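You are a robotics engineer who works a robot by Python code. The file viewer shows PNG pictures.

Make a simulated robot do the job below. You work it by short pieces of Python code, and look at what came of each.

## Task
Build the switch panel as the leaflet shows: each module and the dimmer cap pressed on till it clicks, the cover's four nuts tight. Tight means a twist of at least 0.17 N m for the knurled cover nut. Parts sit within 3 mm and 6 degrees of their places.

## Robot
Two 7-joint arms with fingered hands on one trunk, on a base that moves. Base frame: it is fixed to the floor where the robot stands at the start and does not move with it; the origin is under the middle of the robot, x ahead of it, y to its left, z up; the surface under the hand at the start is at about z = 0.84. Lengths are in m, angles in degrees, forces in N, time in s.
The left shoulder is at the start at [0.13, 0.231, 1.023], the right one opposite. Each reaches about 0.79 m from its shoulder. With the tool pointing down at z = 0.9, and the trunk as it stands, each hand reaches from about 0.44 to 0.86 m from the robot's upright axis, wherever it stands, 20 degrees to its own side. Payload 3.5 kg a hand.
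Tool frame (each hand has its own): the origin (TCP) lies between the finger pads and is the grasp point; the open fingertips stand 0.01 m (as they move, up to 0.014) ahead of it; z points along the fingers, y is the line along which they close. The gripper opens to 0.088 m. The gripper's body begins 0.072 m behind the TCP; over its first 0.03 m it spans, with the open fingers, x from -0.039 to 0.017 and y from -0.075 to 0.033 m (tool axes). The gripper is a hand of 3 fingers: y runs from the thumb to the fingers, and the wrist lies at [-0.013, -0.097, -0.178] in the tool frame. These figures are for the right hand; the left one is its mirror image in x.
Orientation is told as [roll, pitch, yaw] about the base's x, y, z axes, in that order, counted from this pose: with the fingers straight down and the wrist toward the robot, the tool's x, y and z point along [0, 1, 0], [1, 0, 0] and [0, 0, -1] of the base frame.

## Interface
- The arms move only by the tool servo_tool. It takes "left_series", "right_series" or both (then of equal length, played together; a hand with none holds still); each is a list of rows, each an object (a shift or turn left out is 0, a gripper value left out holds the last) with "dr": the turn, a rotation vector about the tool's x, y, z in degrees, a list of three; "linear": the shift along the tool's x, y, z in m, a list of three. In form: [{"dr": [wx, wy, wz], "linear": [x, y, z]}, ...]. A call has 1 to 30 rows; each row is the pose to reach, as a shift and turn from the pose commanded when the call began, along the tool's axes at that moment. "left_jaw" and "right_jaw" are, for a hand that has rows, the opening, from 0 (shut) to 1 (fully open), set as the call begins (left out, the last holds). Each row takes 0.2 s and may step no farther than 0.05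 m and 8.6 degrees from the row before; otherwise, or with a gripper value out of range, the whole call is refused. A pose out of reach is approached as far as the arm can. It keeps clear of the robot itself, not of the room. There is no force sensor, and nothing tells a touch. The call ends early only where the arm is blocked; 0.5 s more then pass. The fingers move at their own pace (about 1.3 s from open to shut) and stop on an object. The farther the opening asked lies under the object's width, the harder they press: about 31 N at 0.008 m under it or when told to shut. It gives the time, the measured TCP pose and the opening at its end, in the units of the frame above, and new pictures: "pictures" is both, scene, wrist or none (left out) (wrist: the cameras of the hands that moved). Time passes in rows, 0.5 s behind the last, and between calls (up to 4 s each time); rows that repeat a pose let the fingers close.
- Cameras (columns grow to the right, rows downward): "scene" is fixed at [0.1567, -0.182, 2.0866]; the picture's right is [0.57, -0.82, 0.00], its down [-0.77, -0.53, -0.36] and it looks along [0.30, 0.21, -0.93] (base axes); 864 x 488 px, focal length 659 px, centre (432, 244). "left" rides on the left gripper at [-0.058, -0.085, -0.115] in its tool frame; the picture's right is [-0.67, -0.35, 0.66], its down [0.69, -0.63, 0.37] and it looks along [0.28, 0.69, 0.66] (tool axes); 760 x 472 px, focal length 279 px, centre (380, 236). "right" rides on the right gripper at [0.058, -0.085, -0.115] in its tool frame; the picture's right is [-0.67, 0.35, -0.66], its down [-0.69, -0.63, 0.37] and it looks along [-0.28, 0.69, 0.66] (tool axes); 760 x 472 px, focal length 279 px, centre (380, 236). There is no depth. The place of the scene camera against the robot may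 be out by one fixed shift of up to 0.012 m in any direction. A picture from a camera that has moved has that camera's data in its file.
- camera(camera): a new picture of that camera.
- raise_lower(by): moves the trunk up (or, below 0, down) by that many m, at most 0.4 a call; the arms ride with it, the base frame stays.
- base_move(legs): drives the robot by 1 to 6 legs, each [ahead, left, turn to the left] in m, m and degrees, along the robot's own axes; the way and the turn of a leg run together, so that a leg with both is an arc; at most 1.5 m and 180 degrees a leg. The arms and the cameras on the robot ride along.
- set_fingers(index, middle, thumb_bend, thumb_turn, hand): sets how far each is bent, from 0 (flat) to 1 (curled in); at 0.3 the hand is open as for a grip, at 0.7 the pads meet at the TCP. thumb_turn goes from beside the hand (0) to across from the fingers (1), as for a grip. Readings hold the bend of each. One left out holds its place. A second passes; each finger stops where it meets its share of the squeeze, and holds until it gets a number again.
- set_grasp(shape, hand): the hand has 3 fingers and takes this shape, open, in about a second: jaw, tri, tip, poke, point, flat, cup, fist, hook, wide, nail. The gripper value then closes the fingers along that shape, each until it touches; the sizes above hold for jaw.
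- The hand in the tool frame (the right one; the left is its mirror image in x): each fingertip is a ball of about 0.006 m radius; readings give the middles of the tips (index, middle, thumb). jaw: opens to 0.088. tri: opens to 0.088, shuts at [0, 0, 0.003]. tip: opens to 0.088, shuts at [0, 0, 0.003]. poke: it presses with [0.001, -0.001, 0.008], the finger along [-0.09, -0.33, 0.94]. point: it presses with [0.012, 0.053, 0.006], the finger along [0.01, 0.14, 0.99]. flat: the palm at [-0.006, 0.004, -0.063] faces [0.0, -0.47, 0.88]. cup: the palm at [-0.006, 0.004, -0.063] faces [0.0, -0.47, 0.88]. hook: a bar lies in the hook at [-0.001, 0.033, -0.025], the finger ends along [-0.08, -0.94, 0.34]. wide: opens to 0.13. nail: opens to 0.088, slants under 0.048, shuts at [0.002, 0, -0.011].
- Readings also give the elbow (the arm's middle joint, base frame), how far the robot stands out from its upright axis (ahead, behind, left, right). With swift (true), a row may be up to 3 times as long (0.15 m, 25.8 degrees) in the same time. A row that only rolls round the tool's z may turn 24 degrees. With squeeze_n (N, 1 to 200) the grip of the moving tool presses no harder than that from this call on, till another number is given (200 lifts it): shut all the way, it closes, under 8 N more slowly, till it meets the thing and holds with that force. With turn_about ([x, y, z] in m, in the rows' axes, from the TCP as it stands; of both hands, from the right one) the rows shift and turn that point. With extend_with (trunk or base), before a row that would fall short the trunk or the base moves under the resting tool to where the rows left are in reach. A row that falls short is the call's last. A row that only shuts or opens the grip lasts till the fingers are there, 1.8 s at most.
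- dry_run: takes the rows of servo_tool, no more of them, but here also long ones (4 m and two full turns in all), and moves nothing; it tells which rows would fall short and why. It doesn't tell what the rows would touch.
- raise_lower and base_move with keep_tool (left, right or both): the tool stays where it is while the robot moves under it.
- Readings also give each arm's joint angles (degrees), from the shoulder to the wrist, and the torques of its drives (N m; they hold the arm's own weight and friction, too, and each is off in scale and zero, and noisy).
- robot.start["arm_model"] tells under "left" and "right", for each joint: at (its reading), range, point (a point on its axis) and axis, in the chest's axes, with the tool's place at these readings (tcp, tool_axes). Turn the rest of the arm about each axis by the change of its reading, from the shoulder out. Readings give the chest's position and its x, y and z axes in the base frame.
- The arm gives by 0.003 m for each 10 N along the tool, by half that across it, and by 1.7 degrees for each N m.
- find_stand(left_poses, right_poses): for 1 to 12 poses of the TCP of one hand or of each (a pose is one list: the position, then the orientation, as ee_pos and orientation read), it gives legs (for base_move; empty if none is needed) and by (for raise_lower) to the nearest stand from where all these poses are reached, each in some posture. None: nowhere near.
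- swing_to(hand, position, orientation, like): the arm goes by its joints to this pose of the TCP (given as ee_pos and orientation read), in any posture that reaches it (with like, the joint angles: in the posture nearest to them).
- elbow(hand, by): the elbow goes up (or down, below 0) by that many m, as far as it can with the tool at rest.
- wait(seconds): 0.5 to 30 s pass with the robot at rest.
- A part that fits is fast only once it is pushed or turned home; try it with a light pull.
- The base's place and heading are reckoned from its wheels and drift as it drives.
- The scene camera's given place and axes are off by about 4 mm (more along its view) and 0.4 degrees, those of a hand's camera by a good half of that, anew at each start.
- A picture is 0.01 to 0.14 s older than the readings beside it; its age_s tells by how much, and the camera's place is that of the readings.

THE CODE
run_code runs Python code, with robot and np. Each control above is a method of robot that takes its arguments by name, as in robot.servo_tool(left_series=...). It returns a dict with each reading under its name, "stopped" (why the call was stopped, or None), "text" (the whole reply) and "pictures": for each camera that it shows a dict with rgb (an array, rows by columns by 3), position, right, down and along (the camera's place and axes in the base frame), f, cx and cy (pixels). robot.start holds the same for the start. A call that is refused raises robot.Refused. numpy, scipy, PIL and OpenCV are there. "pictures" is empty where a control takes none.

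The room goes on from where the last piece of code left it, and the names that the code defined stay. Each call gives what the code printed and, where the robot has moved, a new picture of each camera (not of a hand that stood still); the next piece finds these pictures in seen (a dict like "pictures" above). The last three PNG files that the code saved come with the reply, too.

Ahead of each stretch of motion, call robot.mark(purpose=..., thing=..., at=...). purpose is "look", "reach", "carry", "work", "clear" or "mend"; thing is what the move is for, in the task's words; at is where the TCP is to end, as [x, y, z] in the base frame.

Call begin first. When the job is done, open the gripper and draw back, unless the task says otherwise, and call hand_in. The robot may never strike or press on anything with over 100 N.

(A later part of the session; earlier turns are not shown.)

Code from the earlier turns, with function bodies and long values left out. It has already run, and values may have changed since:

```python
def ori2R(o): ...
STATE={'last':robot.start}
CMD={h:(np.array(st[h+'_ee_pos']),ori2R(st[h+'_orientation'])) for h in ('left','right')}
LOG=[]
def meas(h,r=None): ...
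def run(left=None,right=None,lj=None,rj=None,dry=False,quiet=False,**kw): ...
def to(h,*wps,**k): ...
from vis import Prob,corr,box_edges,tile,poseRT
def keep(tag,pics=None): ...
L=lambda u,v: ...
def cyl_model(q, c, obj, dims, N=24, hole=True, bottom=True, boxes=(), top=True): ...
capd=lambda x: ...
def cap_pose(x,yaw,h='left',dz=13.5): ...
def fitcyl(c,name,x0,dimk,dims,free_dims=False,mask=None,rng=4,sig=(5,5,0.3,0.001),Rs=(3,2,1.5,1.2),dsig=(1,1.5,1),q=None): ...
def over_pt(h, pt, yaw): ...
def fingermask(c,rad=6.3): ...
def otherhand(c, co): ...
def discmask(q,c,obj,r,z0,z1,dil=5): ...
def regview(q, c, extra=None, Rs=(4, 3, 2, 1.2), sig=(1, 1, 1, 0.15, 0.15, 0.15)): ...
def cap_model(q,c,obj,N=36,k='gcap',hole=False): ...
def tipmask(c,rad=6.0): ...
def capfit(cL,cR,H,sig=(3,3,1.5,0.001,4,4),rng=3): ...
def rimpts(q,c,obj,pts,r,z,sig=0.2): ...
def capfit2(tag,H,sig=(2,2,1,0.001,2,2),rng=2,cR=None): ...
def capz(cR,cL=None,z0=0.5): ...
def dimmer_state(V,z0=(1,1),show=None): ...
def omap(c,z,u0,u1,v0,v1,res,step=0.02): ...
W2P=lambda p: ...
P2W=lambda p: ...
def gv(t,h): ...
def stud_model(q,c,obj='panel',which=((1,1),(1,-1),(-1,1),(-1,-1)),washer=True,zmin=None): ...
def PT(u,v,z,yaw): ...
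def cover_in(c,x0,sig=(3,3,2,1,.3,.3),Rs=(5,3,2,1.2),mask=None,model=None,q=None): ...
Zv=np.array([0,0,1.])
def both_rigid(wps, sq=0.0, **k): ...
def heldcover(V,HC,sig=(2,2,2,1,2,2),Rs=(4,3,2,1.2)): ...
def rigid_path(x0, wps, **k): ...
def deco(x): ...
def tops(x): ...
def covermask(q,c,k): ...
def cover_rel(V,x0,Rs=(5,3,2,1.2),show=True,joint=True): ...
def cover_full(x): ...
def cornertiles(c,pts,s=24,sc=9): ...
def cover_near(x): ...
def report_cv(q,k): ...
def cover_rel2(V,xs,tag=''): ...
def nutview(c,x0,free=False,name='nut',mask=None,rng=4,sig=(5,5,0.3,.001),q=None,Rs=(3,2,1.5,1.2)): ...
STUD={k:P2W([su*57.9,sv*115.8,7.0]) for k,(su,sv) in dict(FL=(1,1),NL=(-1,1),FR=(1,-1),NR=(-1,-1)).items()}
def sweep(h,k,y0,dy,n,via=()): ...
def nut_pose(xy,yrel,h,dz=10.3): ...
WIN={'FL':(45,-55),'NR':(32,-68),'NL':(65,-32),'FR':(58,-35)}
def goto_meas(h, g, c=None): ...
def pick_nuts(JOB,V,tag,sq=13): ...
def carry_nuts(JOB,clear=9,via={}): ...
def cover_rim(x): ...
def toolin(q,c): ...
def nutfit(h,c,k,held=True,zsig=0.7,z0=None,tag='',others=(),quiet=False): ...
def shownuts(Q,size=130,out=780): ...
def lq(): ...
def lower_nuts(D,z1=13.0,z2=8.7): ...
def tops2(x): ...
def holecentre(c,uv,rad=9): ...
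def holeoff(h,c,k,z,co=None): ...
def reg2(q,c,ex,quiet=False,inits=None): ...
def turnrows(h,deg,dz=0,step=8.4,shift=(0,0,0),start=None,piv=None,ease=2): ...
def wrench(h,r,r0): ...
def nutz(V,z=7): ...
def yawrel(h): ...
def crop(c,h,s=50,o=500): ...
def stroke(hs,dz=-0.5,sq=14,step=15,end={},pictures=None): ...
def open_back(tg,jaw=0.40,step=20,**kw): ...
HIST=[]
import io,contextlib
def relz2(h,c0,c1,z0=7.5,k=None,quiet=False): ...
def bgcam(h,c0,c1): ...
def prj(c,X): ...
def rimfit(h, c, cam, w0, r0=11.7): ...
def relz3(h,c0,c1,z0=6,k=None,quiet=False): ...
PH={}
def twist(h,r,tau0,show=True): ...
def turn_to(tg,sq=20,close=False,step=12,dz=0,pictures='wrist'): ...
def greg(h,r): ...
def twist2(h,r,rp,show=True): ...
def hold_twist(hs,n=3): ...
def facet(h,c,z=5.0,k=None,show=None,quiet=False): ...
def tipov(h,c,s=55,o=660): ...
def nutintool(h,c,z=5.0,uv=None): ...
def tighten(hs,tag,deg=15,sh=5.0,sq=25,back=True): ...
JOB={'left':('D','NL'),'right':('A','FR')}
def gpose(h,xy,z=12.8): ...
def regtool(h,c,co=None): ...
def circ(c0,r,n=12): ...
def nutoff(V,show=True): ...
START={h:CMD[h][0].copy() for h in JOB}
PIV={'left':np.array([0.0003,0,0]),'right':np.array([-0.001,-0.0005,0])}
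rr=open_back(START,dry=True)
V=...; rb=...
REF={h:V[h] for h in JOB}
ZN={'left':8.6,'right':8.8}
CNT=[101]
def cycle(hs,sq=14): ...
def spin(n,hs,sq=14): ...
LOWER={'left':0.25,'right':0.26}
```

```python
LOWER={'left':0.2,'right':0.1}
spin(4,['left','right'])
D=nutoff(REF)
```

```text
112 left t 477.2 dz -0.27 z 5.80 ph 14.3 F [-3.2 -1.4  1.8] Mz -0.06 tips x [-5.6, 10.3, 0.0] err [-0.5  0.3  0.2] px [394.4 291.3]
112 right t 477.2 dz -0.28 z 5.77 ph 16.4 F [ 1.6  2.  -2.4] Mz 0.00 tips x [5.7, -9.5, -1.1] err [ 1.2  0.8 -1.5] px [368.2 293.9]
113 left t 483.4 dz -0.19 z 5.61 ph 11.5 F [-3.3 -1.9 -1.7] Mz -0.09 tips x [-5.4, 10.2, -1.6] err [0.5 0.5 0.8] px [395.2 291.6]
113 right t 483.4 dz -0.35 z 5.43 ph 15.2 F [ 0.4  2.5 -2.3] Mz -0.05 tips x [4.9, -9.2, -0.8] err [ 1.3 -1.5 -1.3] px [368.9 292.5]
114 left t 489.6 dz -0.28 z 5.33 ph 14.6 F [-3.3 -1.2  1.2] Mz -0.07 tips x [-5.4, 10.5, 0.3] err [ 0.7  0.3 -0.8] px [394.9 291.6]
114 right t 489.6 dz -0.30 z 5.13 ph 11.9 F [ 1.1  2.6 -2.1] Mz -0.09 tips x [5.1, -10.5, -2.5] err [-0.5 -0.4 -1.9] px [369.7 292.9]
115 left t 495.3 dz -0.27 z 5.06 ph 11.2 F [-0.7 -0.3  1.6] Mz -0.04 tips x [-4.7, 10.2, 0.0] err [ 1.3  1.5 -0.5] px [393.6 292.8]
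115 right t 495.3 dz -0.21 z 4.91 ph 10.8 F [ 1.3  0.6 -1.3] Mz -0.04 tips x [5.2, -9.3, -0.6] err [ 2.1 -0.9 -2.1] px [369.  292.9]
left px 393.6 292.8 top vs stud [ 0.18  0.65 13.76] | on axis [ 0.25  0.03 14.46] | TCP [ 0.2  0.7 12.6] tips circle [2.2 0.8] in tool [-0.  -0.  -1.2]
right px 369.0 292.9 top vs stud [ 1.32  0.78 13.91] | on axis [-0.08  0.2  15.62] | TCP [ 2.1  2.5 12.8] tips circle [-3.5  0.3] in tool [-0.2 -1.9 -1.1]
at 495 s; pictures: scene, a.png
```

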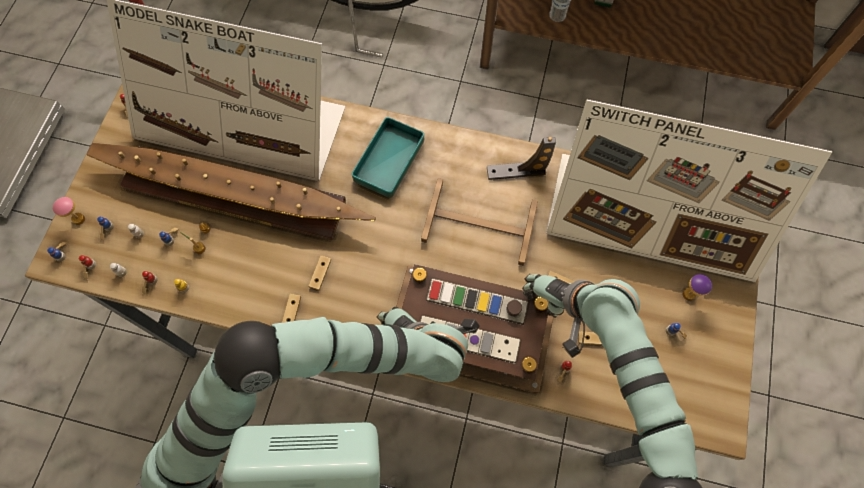

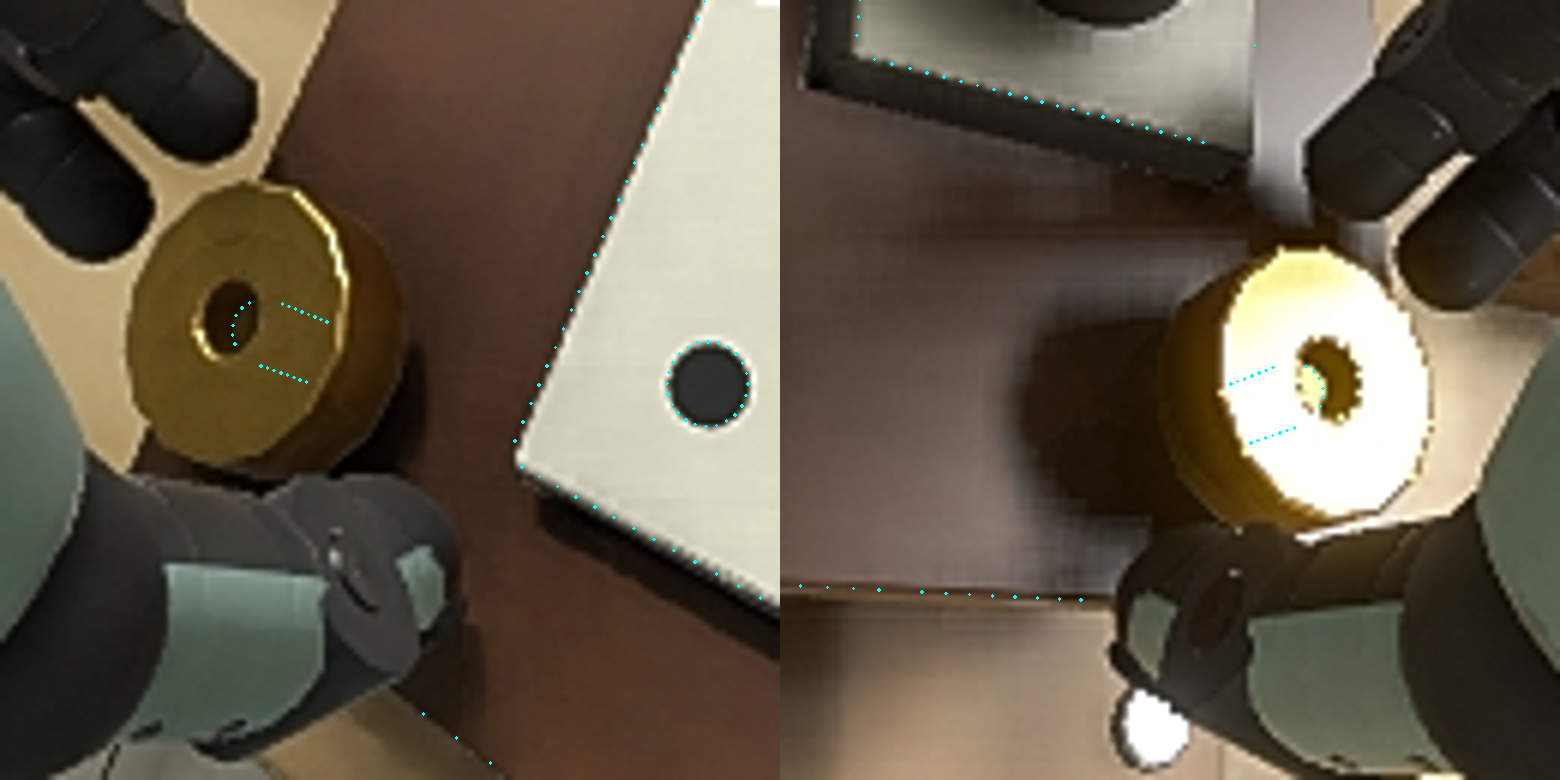

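```python
LOWER={'left':0.0,'right':0.05}
o,r,bad=cycle(['left','right'])
def thirds(hs,tag,sq=17):
    live=list(hs);out={}
    robot.mark(purpose='work',thing='cover nut',at=CMD[hs[0]][0].tolist())
    for j in range(3):
        tg={h:WIN[JOB[h][1]][0]+(WIN[JOB[h][1]][1]-WIN[JOB[h][1]][0])*(j+1)/3 for h in live}
        with contextlib.redirect_stdout(io.StringIO()): r=turn_to(tg,sq=sq,close=j==0,step=13,pictures='wrist')
        V=keep(tag+'_%d'%j,r['pictures']);res=[]
        for h in live:
            w=twist2(h,r,r);print('   yaw',tg[h],'lag %.1f'%(r[h+'_orientation'][2]-tg[h]-21))
            if r[h+'_fingertips'][2][0]<-0.0028: res.append(h)
        if res or r['stopped']: print('resists',res);break
    tile([crop(V[h],h) for h in live]).save('a.png');return r,res
if not bad and min(r[h+'_fingertips'][2][0] for h in JOB)>-0.0028 and max(o.values())<-0.12:
    r,res=thirds(['left','right'],'p117')
```

```text
116 left t 501.0 dz -0.29 z 4.77 ph 14.3 F [-1.8 -2.7  0.7] Mz -0.04 tips x [-6.1, 8.4, 0.5] err [ 0.6  1.2 -1. ] px [395.2 291.7]
116 right t 501.0 dz -0.30 z 4.61 ph 2.8 F [ 3.6  1.6 -1.4] Mz -0.04 tips x [6.2, -10.3, -2.2] err [ 1.4 -0.  -2.2] px [368.9 293.9]
left t 503.5 F tool [-3.6 -1.1  0. ] M [-0.03  0.   -0.01] +-0.05 tips x [-3.7, 9.6, 0.2] dtau [-0.19  0.2   1.41 -0.7  -0.28  0.48  0.1 ]
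   yaw 30.0 lag -0.1
right t 503.5 F tool [3.  2.  0.2] M [ 0.02 -0.05  0.02] +-0.05 tips x [4.6, -9.0, -0.9] dtau [ 0.76 -0.85  0.62  1.15  0.31  0.62  0.08]
   yaw 27.0 lag 0.0
left t 504.8 F tool [-5.8 -0.8  0.4] M [-0.03  0.02 -0.13] +-0.05 tips x [-3.7, 9.7, -2.4] dtau [-0.35 -1.05  2.33 -0.1  -0.18  0.94  0.07]
   yaw -1.0 lag 0.0
right t 504.8 F tool [ 3.7  2.3 -0.4] M [-0.02 -0.02 -0.09] +-0.05 tips x [5.3, -9.8, -0.9] dtau [ 1.21 -1.36  1.07  0.12 -0.03  0.69  0.19]
   yaw -4.0 lag 0.0
left t 506.0 F tool [-6.5 -0.9 -1.1] M [ 0.02 -0.11 -0.21] +-0.05 tips x [-2.8, 8.9, -3.7] dtau [ 0.09 -2.06  2.71  1.8   0.11  1.18  0.02]
   yaw -32.0 lag 0.3
right t 506.0 F tool [ 4.7  1.2 -1.9] M [-0.    0.03 -0.01] +-0.05 tips x [5.3, -9.8, -0.9] dtau [ 1.85 -1.09  1.69 -0.9  -0.4   0.59  0.17]
   yaw -35.0 lag 0.2
resists ['left']
at 506 s; pictures: scene, right, left, a.png
```

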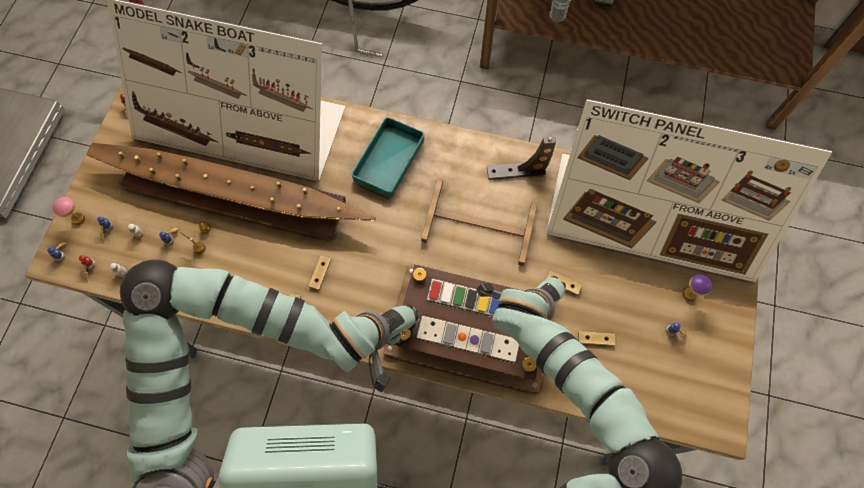

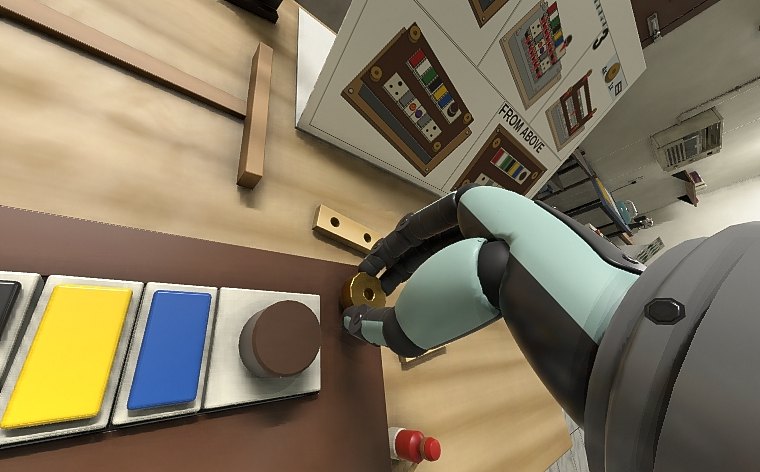

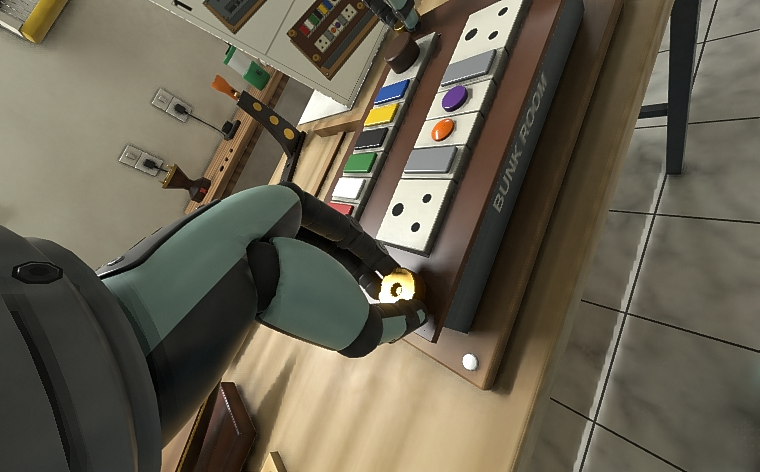

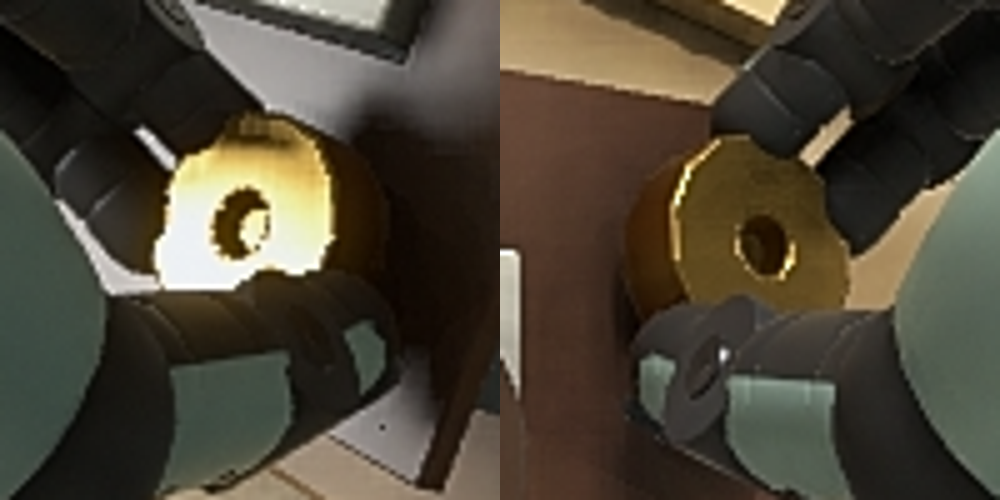

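```python
rb=open_back(START,pictures='wrist');V=keep('b117',rb['pictures'])
for h in JOB: relz3(h,REF[h],V[h],4.7);facet(h,V[h]);REF[h]=V[h]
D=nutoff(V)
```

```text
left joints allow a turn about the tool's z of: [210.0, 0.0]
right joints allow a turn about the tool's z of: [160.0, -50.0]
left b116 -> b117 dz 0.02 side [-0.04 -0.02] r 12.51 12.51 phase 2.7 9.0 cw mod 25.7: 19.4 amp 0.10 0.10
left b117 hand yaw 82.0 facet phase 8.8 (in hand 3.9) amp 0.09 r 12.58 used 239
right b116 -> b117 dz -0.25 side [-0.06  0.06] r 11.64 11.65 phase 3.0 19.4 cw mod 25.7: 9.3 amp 0.14 0.12
right b117 hand yaw 79.1 facet phase 19.6 (in hand 17.6) amp 0.08 r 11.70 used 211
right px 368.6 294.0 top vs stud [ 0.44  0.36 14.54] | on axis [-0.06  0.16 15.15] | TCP [ 1.6  2.7 13.4] tips circle [-2.1  0.6] in tool [-0.2 -2.6 -1.1]
left px 395.8 291.4 top vs stud [ 0.24  0.01 14.25] | on axis [ 0.24  0.02 14.24] | TCP [-1.   1.1 13.1] tips circle [3.3 0.2] in tool [-1.6 -0.3 -1.2]
at 509 s; pictures: scene, right, left, a.png
```

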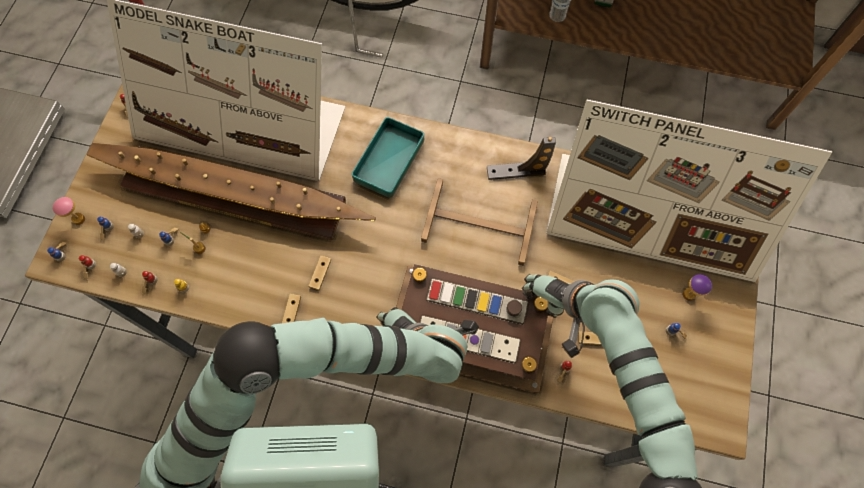

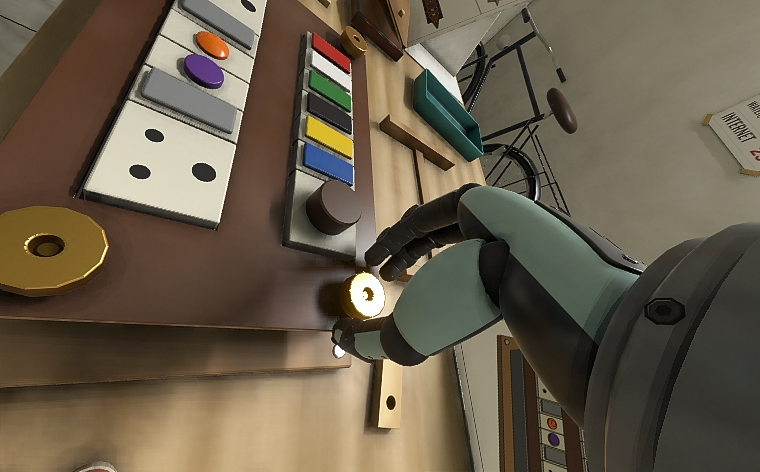

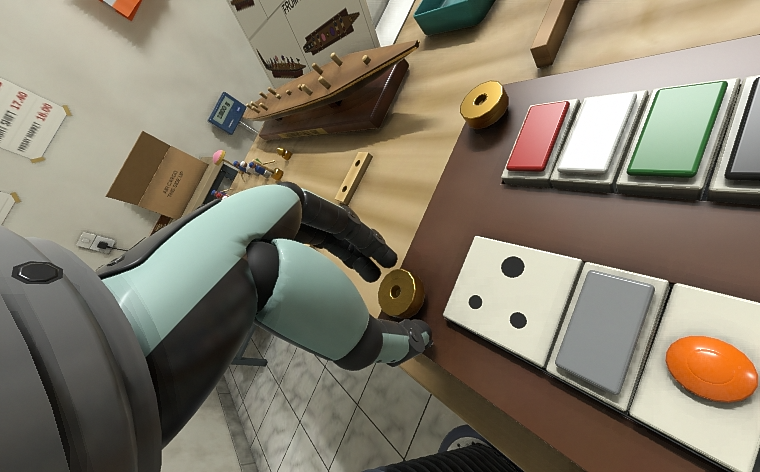

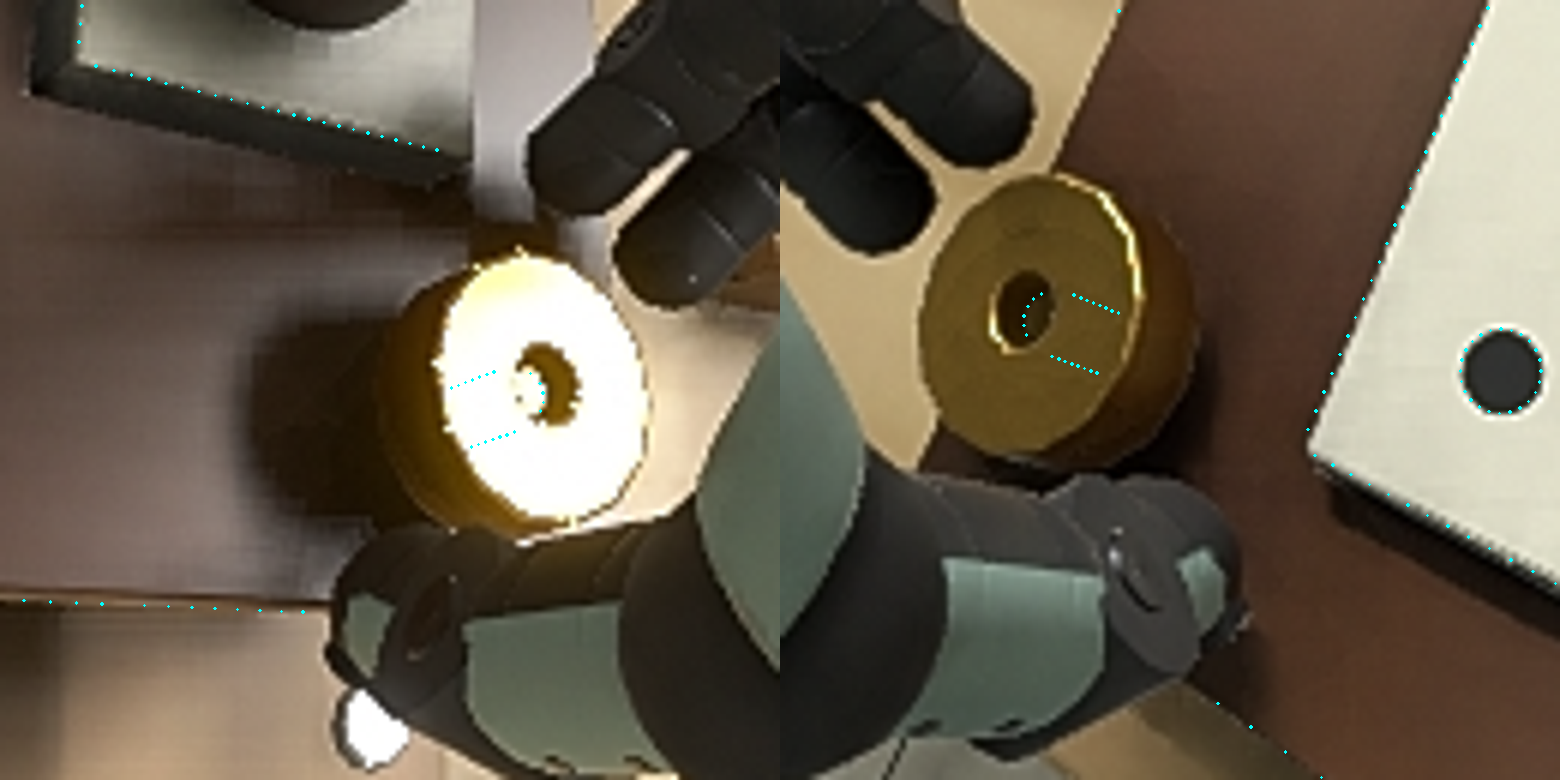

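```python
p,R=CMD['left'];REST_L=PT(-50,330,1.0,25)
aL=to('left',(np.r_[p[:2],0.965],None),REST_L,v=0.045,acc=0.014,vend=0.012,blend=0.03)
aR=[CMD['right']]*2+turnrows('right',-31,step=6,ease=1.5)
rr=run(left=aL,right=aR,dry=True)
robot.mark(purpose='clear',thing='cover nut',at=REST_L[0].tolist())
if 'every row' in rr['text']:
    r=run(left=aL,right=aR,rj=0,squeeze_n=17,pictures='wrist');twist2('right',r,r);V=keep('p118_0',r['pictures']);facet('right',V['right'])
    crop(V['right'],'right').save('a.png')
```

```text
10 rows; every row is in reach
left fingertips at the last pose, as now bent (base frame): [[0.322, 0.251, 0.995], [0.313, 0.261, 0.996], [0.286, 0.22, 0.996]]
right fingertips at the last pose, as now bent (base frame): [[0.576, -0.117, 0.911], [0.587, -0.126, 0.911], [0.548, -0.156, 0.912]]
left t 512.1 pos [0.3024 0.2372 0.9979] ori [0.1, 0.1, 46.2] w 0.0354 err mm [ 0.3 -0.1 -2.1] q [153.8, 77.0, -106.2, 127.6, 123.3, -104.5, 134.7]
right t 512.1 pos [ 0.5633 -0.1379  0.9125] ori [-0.1, -0.1, 48.1] w 0.0161 err mm [ 0.5  0.1 -3.2] q [130.2, 87.1, -108.6, 106.1, 113.4, -50.6, 29.9]
left joints allow a turn about the tool's z of: [120.0, -50.0]
right joints allow a turn about the tool's z of: [130.0, -80.0]
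right t 512.1 F tool [-1.9  3.1 -1.2] M [ 0.01  0.02 -0.15] +-0.05 tips x [5.6, -9.0, -0.4] dtau [ 1.1   0.2   0.43 -1.47 -0.31  0.35  0.12]
right p118_0 hand yaw 48.1 facet phase 9.8 (in hand 13.1) amp 0.17 r 11.53 used 126
at 512 s; pictures: scene, right, left, a.png
```

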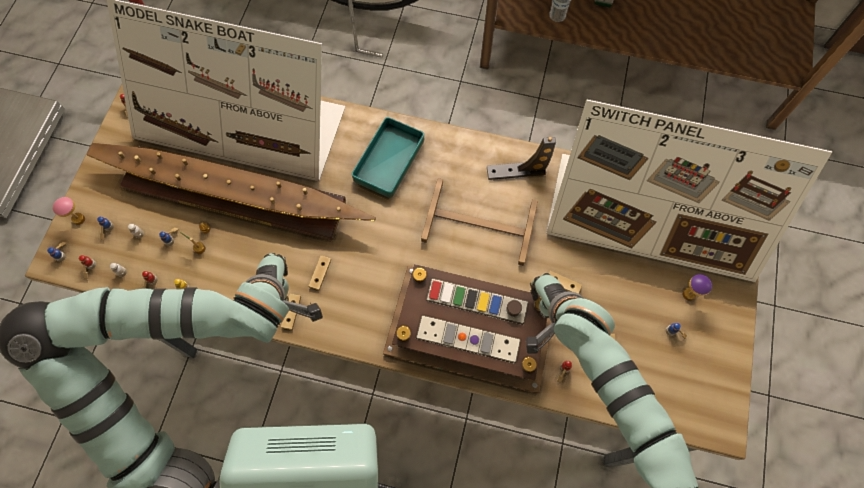

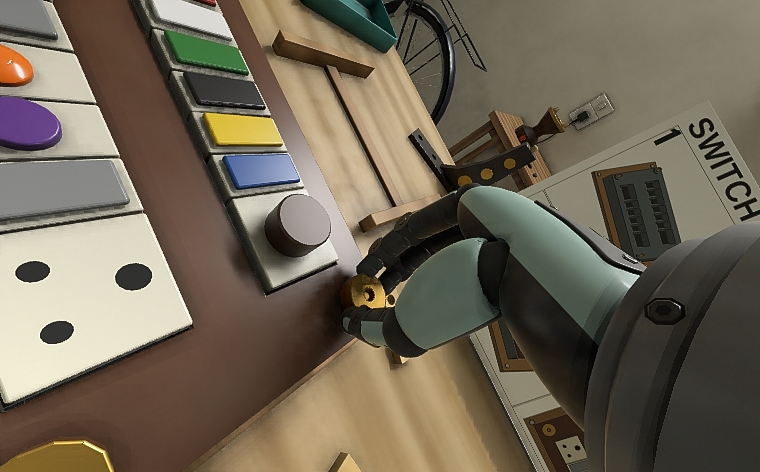

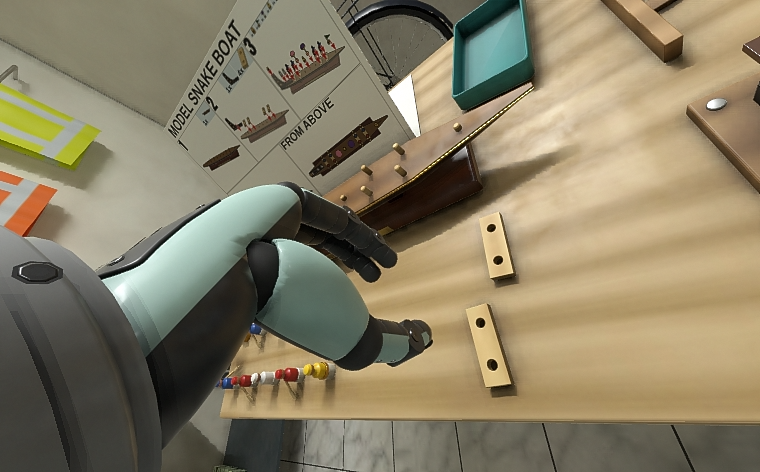

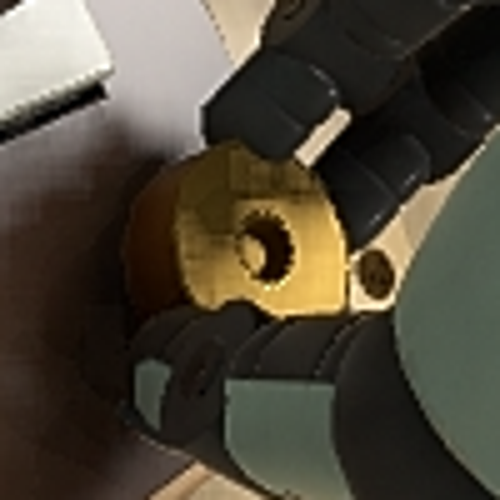

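```python
robot.mark(purpose='work',thing='cover nut',at=CMD['right'][0].tolist())
r=turn_to({'right':-4},sq=17,step=13);twist2('right',r,r);V=keep('p118_1',r['pictures']);ims=[]
facet('right',gv('p118_0','right'),show=ims);facet('right',V['right'],show=ims);tile(ims,1).save('b.png')
crop(V['right'],'right').save('a.png')
```

```text
right t 513.5 yaw cmd 17.0 [0.1, -0.1, 17.1] tips [[5.6, 11.7, 3.2], [-9.1, 12.2, 4.1], [-2.9, -15.7, 2.7]] tau [-4.95, -0.63, -0.47, 0.14] err [ 0.1  0.1 -1.5] None
right t 513.5 F tool [-3.4  2.2 -1.9] M [ 0.04  0.07 -0.17] +-0.05 tips x [5.6, -9.1, -2.9] dtau [ 0.75  1.44 -0.42 -2.15 -0.48 -0.5   0.1 ]
right p118_0 hand yaw 48.1 facet phase 9.8 (in hand 13.1) amp 0.17 r 11.53 used 126
right p118_1 hand yaw 17.0 facet phase 23.6 (in hand 6.6) amp 0.24 r 12.04 used 142
at 513 s; pictures: scene, right, b.png, a.png
```

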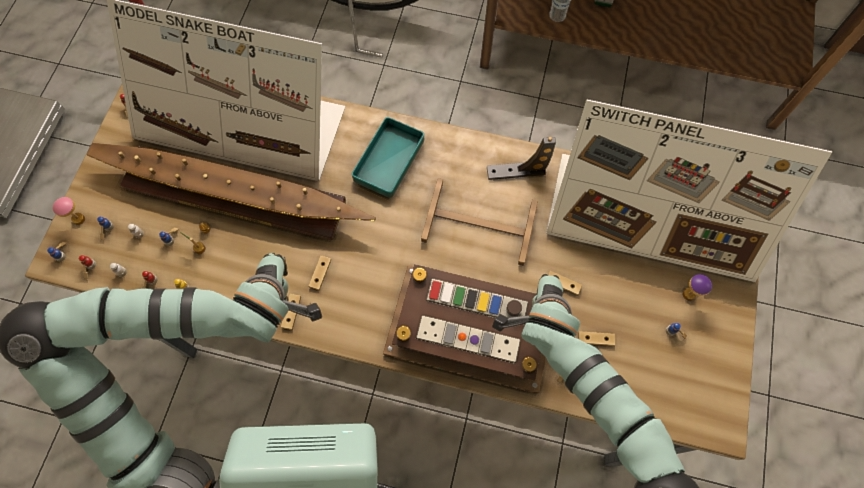

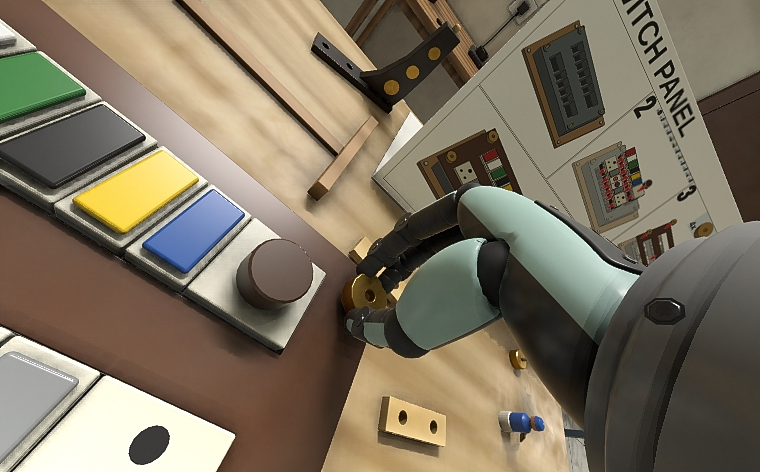

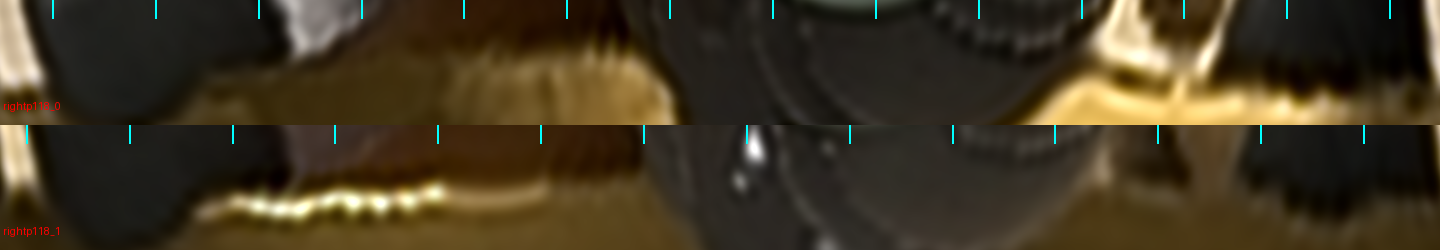

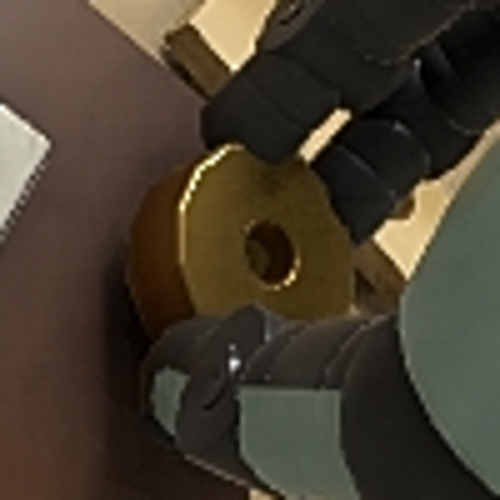

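```python
r,V2=tighten(['right'],'t3',deg=14,sh=4.8,sq=25)
ims=[]
for t in ('p118_1','t3t','t3o'): facet('right',gv(t,'right'),show=ims,uv=(370,293))
tile(ims,1).save('b.png')
```

```text
right t 514.7 F tool [-7.4  3.5 -3.7] M [-0.06  0.05 -0.2 ] +-0.05 tips x [7.4, -9.9, -2.9] dtau [ 0.46  1.96 -1.   -3.19 -0.93 -1.6  -0.03]
  tips [[7.4, 11.7, 2.3], [-9.9, 12.4, 2.8], [-2.9, -15.2, 2.1]] yaw lag 0.4 err tool [ 3.8 -1.5  1.4] model T 0.18
right t3o hand yaw 3.2 facet phase 14.0 (in hand 10.9) amp 0.06 r 12.11 used 238
right p118_1 hand yaw 17.0 facet phase 23.9 (in hand 6.8) amp 0.16 r 12.15 used 145
right t3t hand yaw 3.5 facet phase 14.6 (in hand 11.1) amp 0.14 r 12.42 used 106
right t3o hand yaw 3.2 facet phase 11.3 (in hand 8.2) amp 0.11 r 12.12 used 234
at 516 s; pictures: scene, right, a.png, b.png
```

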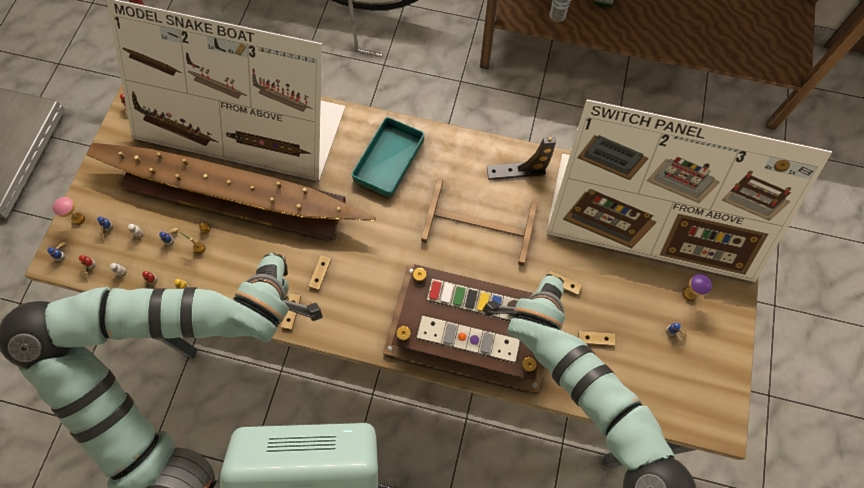

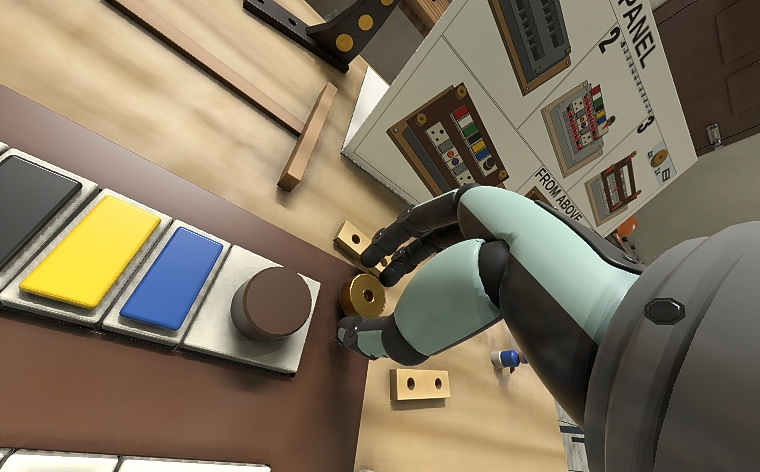

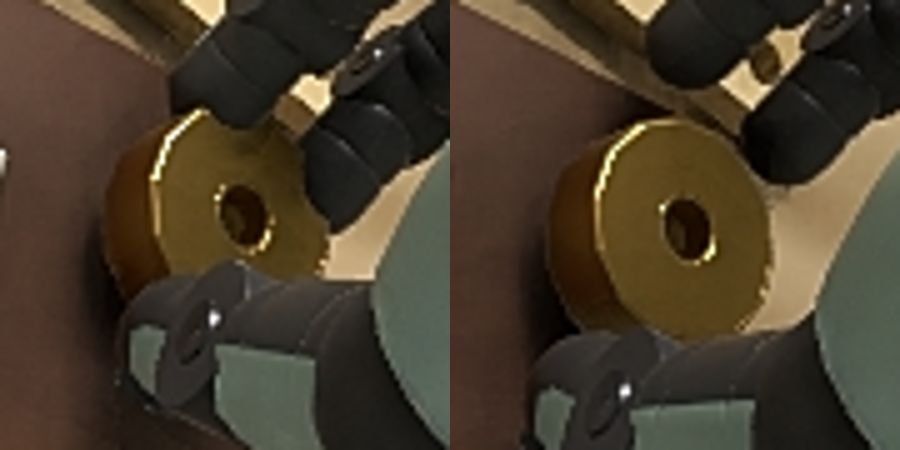

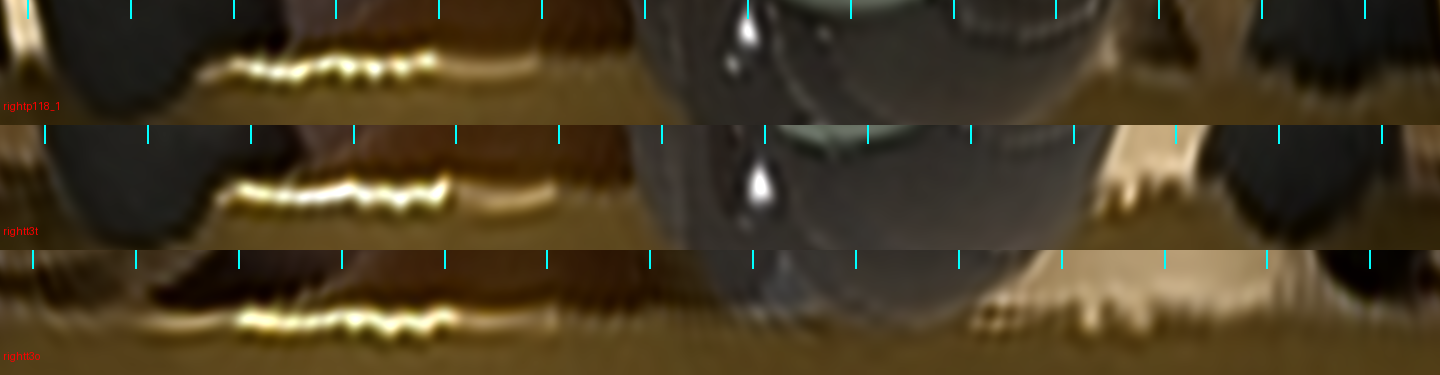

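```python
def axis_in_tool(h,c,k):
    q,cc,(p2,R2),its=regtool(h,c);a=R2.T@(STUD[k]-p2)*1e3;print(h,c['tag'],k,'stud base in tool',a.round(1));return a
DONE=['FL'];A_ref=axis_in_tool('right',gv('i18_a','right'),'NR')
DONE=['FL','NR','NL'];A=axis_in_tool('right',V2['right'],'FR')
print(holecentre(V2['right'],(368,295)),STATE['last']['right_fingertips'])
```

```text
right i18_a NR stud base in tool [-1.4 -0.8 12.2]
right t3o FR stud base in tool [-2.7 -2.5 14.7]
(368.5417060852051, 295.7292194366455, 8.579537391662598, 12.086965560913086) [[0.0069, 0.0219, 0.0032], [-0.0103, 0.0208, 0.0025], [-0.0011, -0.0235, 0.0019]]
at 516 s; pictures: none, as the robot has not moved
```

```python
p,R=CMD['right'];print(((meas('right')[0]-p)*1e3).round(1))
p1=p+R@np.array([-1.0,-1.3,1.8])*1e-3
robot.mark(purpose='work',thing='cover nut',at=p1.tolist())
r=run(right=turnrows('right',12,piv=np.zeros(3),step=8,shift=p1-p),pictures='wrist');V=keep('t4a',r['pictures'])
A=axis_in_tool('right',V['right'],'FR');facet('right',V['right'],uv=(371,292));print(holecentre(V['right'],(371,292)))
```

```text
[ 1.9 -1.  -1.4]
right t 516.8 pos [ 0.5621 -0.1387  0.9113] ori [0.2, 0.2, 15.2] w 0.0378 err mm [-0.3  0.2 -2.6] q [140.0, 81.3, -118.7, 112.2, 94.9, -64.0, 86.6]
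right joints allow a turn about the tool's z of: [100.0, -110.0]
right t4a FR stud base in tool [-1.  -1.4 11.8]
right t4a hand yaw 15.2 facet phase 11.5 (in hand 22.0) amp 0.11 r 12.22 used 217
(371.5, 292.5, 34.16565704345703, 34.16565704345703)
at 517 s; pictures: scene, right
```

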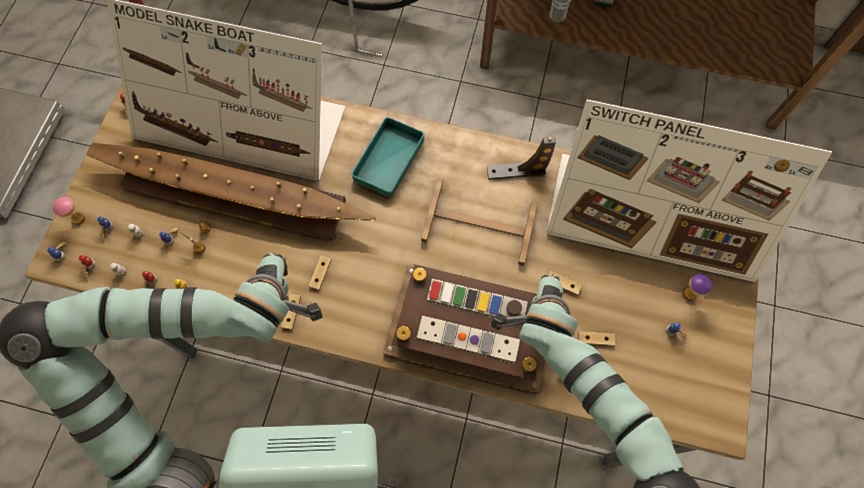

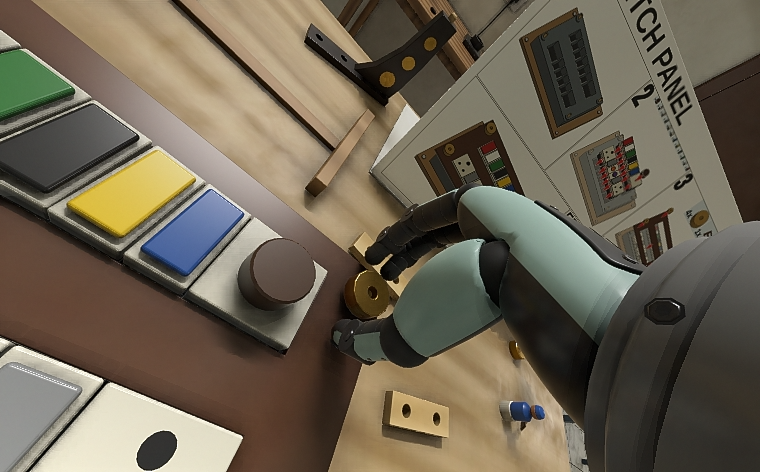

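```python
r,V2=tighten(['right'],'t4',deg=20,sh=5.5,sq=25)
ims=[]
for t in ('t4a','t4t','t4o'): facet('right',gv(t,'right'),show=ims,uv=(372,293))
tile(ims,1).save('b.png')
```

```text
right t 518.9 F tool [-5.7  0.5 -1. ] M [-0.03  0.06 -0.15] +-0.05 tips x [2.0, -9.0, -2.1] dtau [-1.38  1.52 -1.01 -1.12 -0.06 -1.11 -0.06]
  tips [[2.0, 15.6, 3.0], [-9.0, 13.2, 3.2], [-2.1, -14.5, 2.3]] yaw lag 0.4 err tool [3.2 0.  1.6] model T 0.18
right t4o hand yaw -4.8 facet phase 13.7 (in hand 18.5) amp 0.11 r 12.10 used 240
right t4a hand yaw 15.2 facet phase 12.0 (in hand 22.5) amp 0.13 r 12.35 used 221
right t4t hand yaw -4.5 facet phase 10.5 (in hand 15.0) amp 0.10 r 11.24 used 167
right t4o hand yaw -4.8 facet phase 13.7 (in hand 18.5) amp 0.11 r 12.10 used 240
at 520 s; pictures: scene, right, a.png, b.png
```

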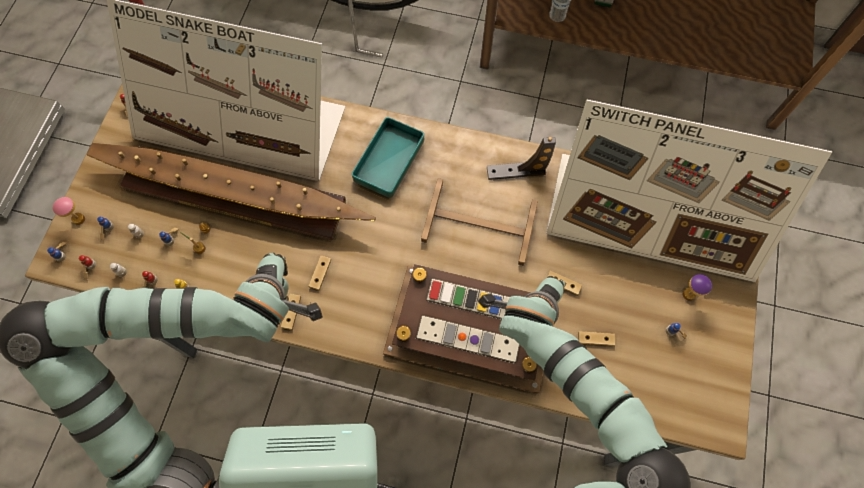

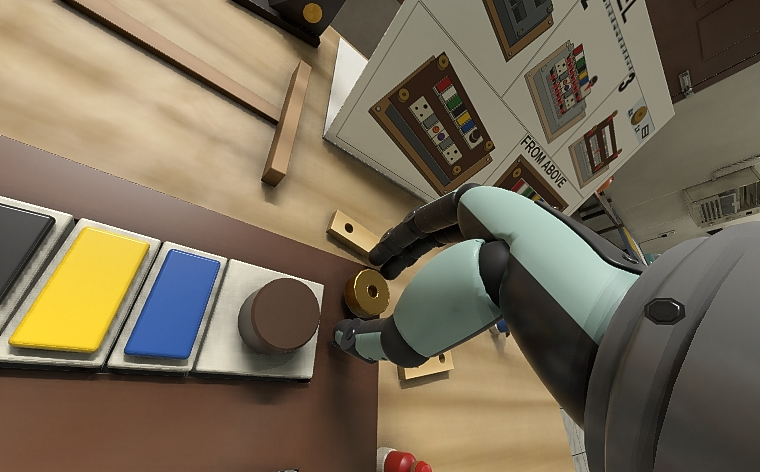

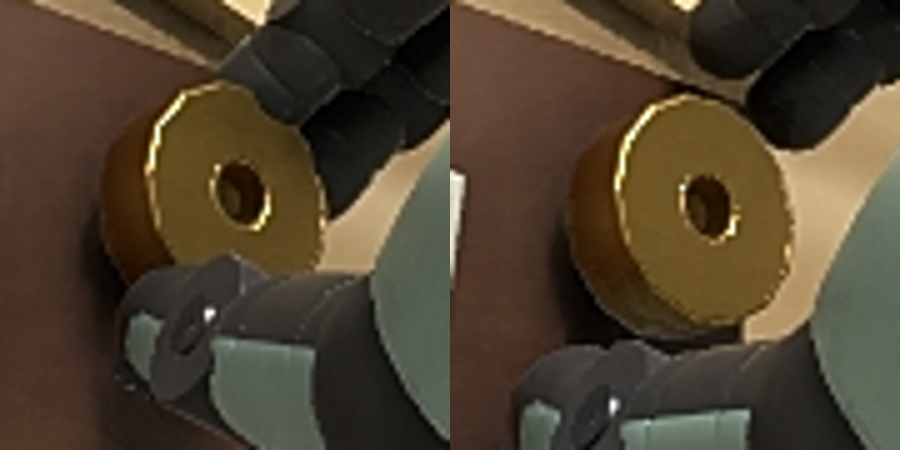

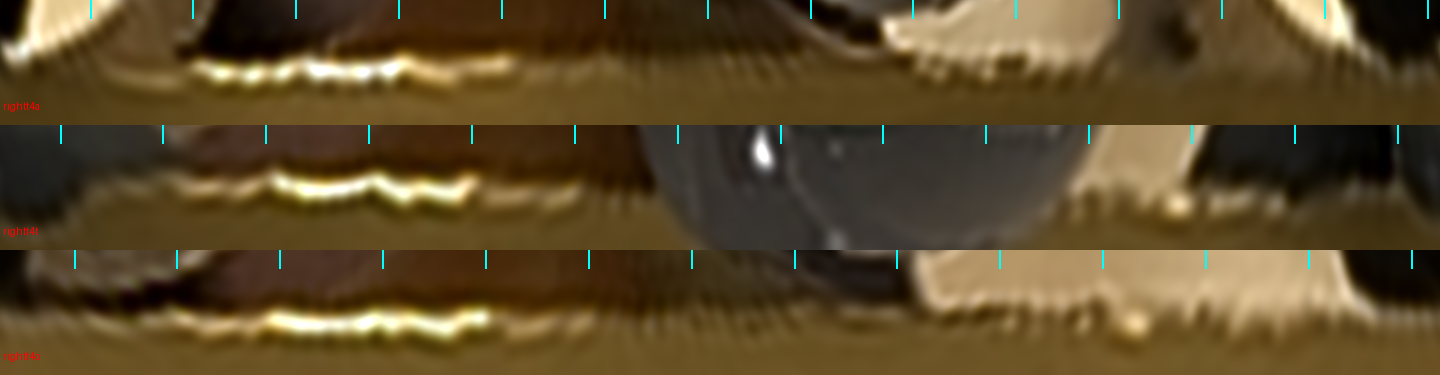

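```python
DONE=['FL']
for t in ('i18_a','t1t','t1o'): axis_in_tool('right',gv(t,'right'),'NR')
DONE=['FL','NR','NL']
for t in ('p118_1','t3t','t3o','t4a','t4t','t4o'): axis_in_tool('right',gv(t,'right'),'FR')
tile([crop(gv(t,'right'),'right',50,500) for t in ('i18_a','t1t','t1o','t4a','t4t','t4o','p118_1','t3t','t3o')],3).save('a.png')
for r_ in LOG[-12:]: print(r_['t'],r_['right_bend'],r_['right_width'],(np.array(r_['right_fingertips'])*1e3).round(1).tolist())
```

```text
right i18_a NR stud base in tool [-1.4 -0.8 12.2]
right t1t NR stud base in tool [-4.1 -1.  12.4]
right t1o NR stud base in tool [-1.1 -0.5 12.2]
right p118_1 FR stud base in tool [-2.5 -3.2 14.1]
right t3t FR stud base in tool [-1.2 -3.3 13.4]
right t3o FR stud base in tool [-2.1 -3.3 13.1]
right t4a FR stud base in tool [-1.  -1.4 11.8]
right t4t FR stud base in tool [ 2.4 -2.5  9.4]
right t4o FR stud base in tool [-0.9 -1.6 10.8]
501.0 [0.55, 0.54, 0.54, 1.0] 0.0353 [[4.5, 22.7, 3.1], [-8.8, 25.0, 2.4], [-0.5, -24.2, 2.3]]
503.5 [0.64, 0.65, 0.61, 1.0] 0.0169 [[4.6, 14.1, 3.7], [-9.0, 11.2, 2.4], [-0.9, -15.7, 2.0]]
504.8 [0.64, 0.65, 0.61, 1.0] 0.0166 [[5.3, 13.1, 3.7], [-9.8, 12.2, 2.5], [-0.9, -15.7, 2.0]]
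506.0 [0.64, 0.65, 0.6, 1.0] 0.0164 [[5.3, 13.1, 3.7], [-9.8, 12.2, 2.5], [-0.9, -15.7, 2.0]]
509.1 [0.54, 0.54, 0.53, 1.0] 0.0358 [[5.0, 24.0, 2.6], [-8.6, 24.2, 3.4], [0.2, -23.7, 2.1]]
512.1 [0.66, 0.64, 0.61, 1.0] 0.0161 [[5.6, 11.9, 2.0], [-9.0, 12.7, 3.5], [-0.4, -17.0, 2.0]]
513.5 [0.66, 0.63, 0.61, 1.0] 0.0155 [[5.6, 11.7, 3.2], [-9.1, 12.2, 4.1], [-2.9, -15.7, 2.7]]
514.7 [0.66, 0.65, 0.61, 1.0] 0.0142 [[7.4, 11.7, 2.3], [-9.9, 12.4, 2.8], [-2.9, -15.2, 2.1]]
515.7 [0.56, 0.56, 0.59, 1.0] 0.0315 [[6.9, 21.9, 3.2], [-10.3, 20.8, 2.5], [-1.1, -23.5, 1.9]]
516.8 [0.54, 0.53, 0.52, 1.0] 0.0378 [[4.5, 23.4, 4.0], [-9.0, 24.1, 3.4], [-0.2, -25.0, 2.5]]
518.9 [0.62, 0.64, 0.62, 1.0] 0.0164 [[2.0, 15.6, 3.0], [-9.0, 13.2, 3.2], [-2.1, -14.5, 2.3]]
520.0 [0.52, 0.53, 0.57, 1.0] 0.0365 [[3.1, 26.3, 3.5], [-8.9, 24.9, 3.1], [-1.1, -25.3, 2.3]]
at 520 s; pictures: a.png
```

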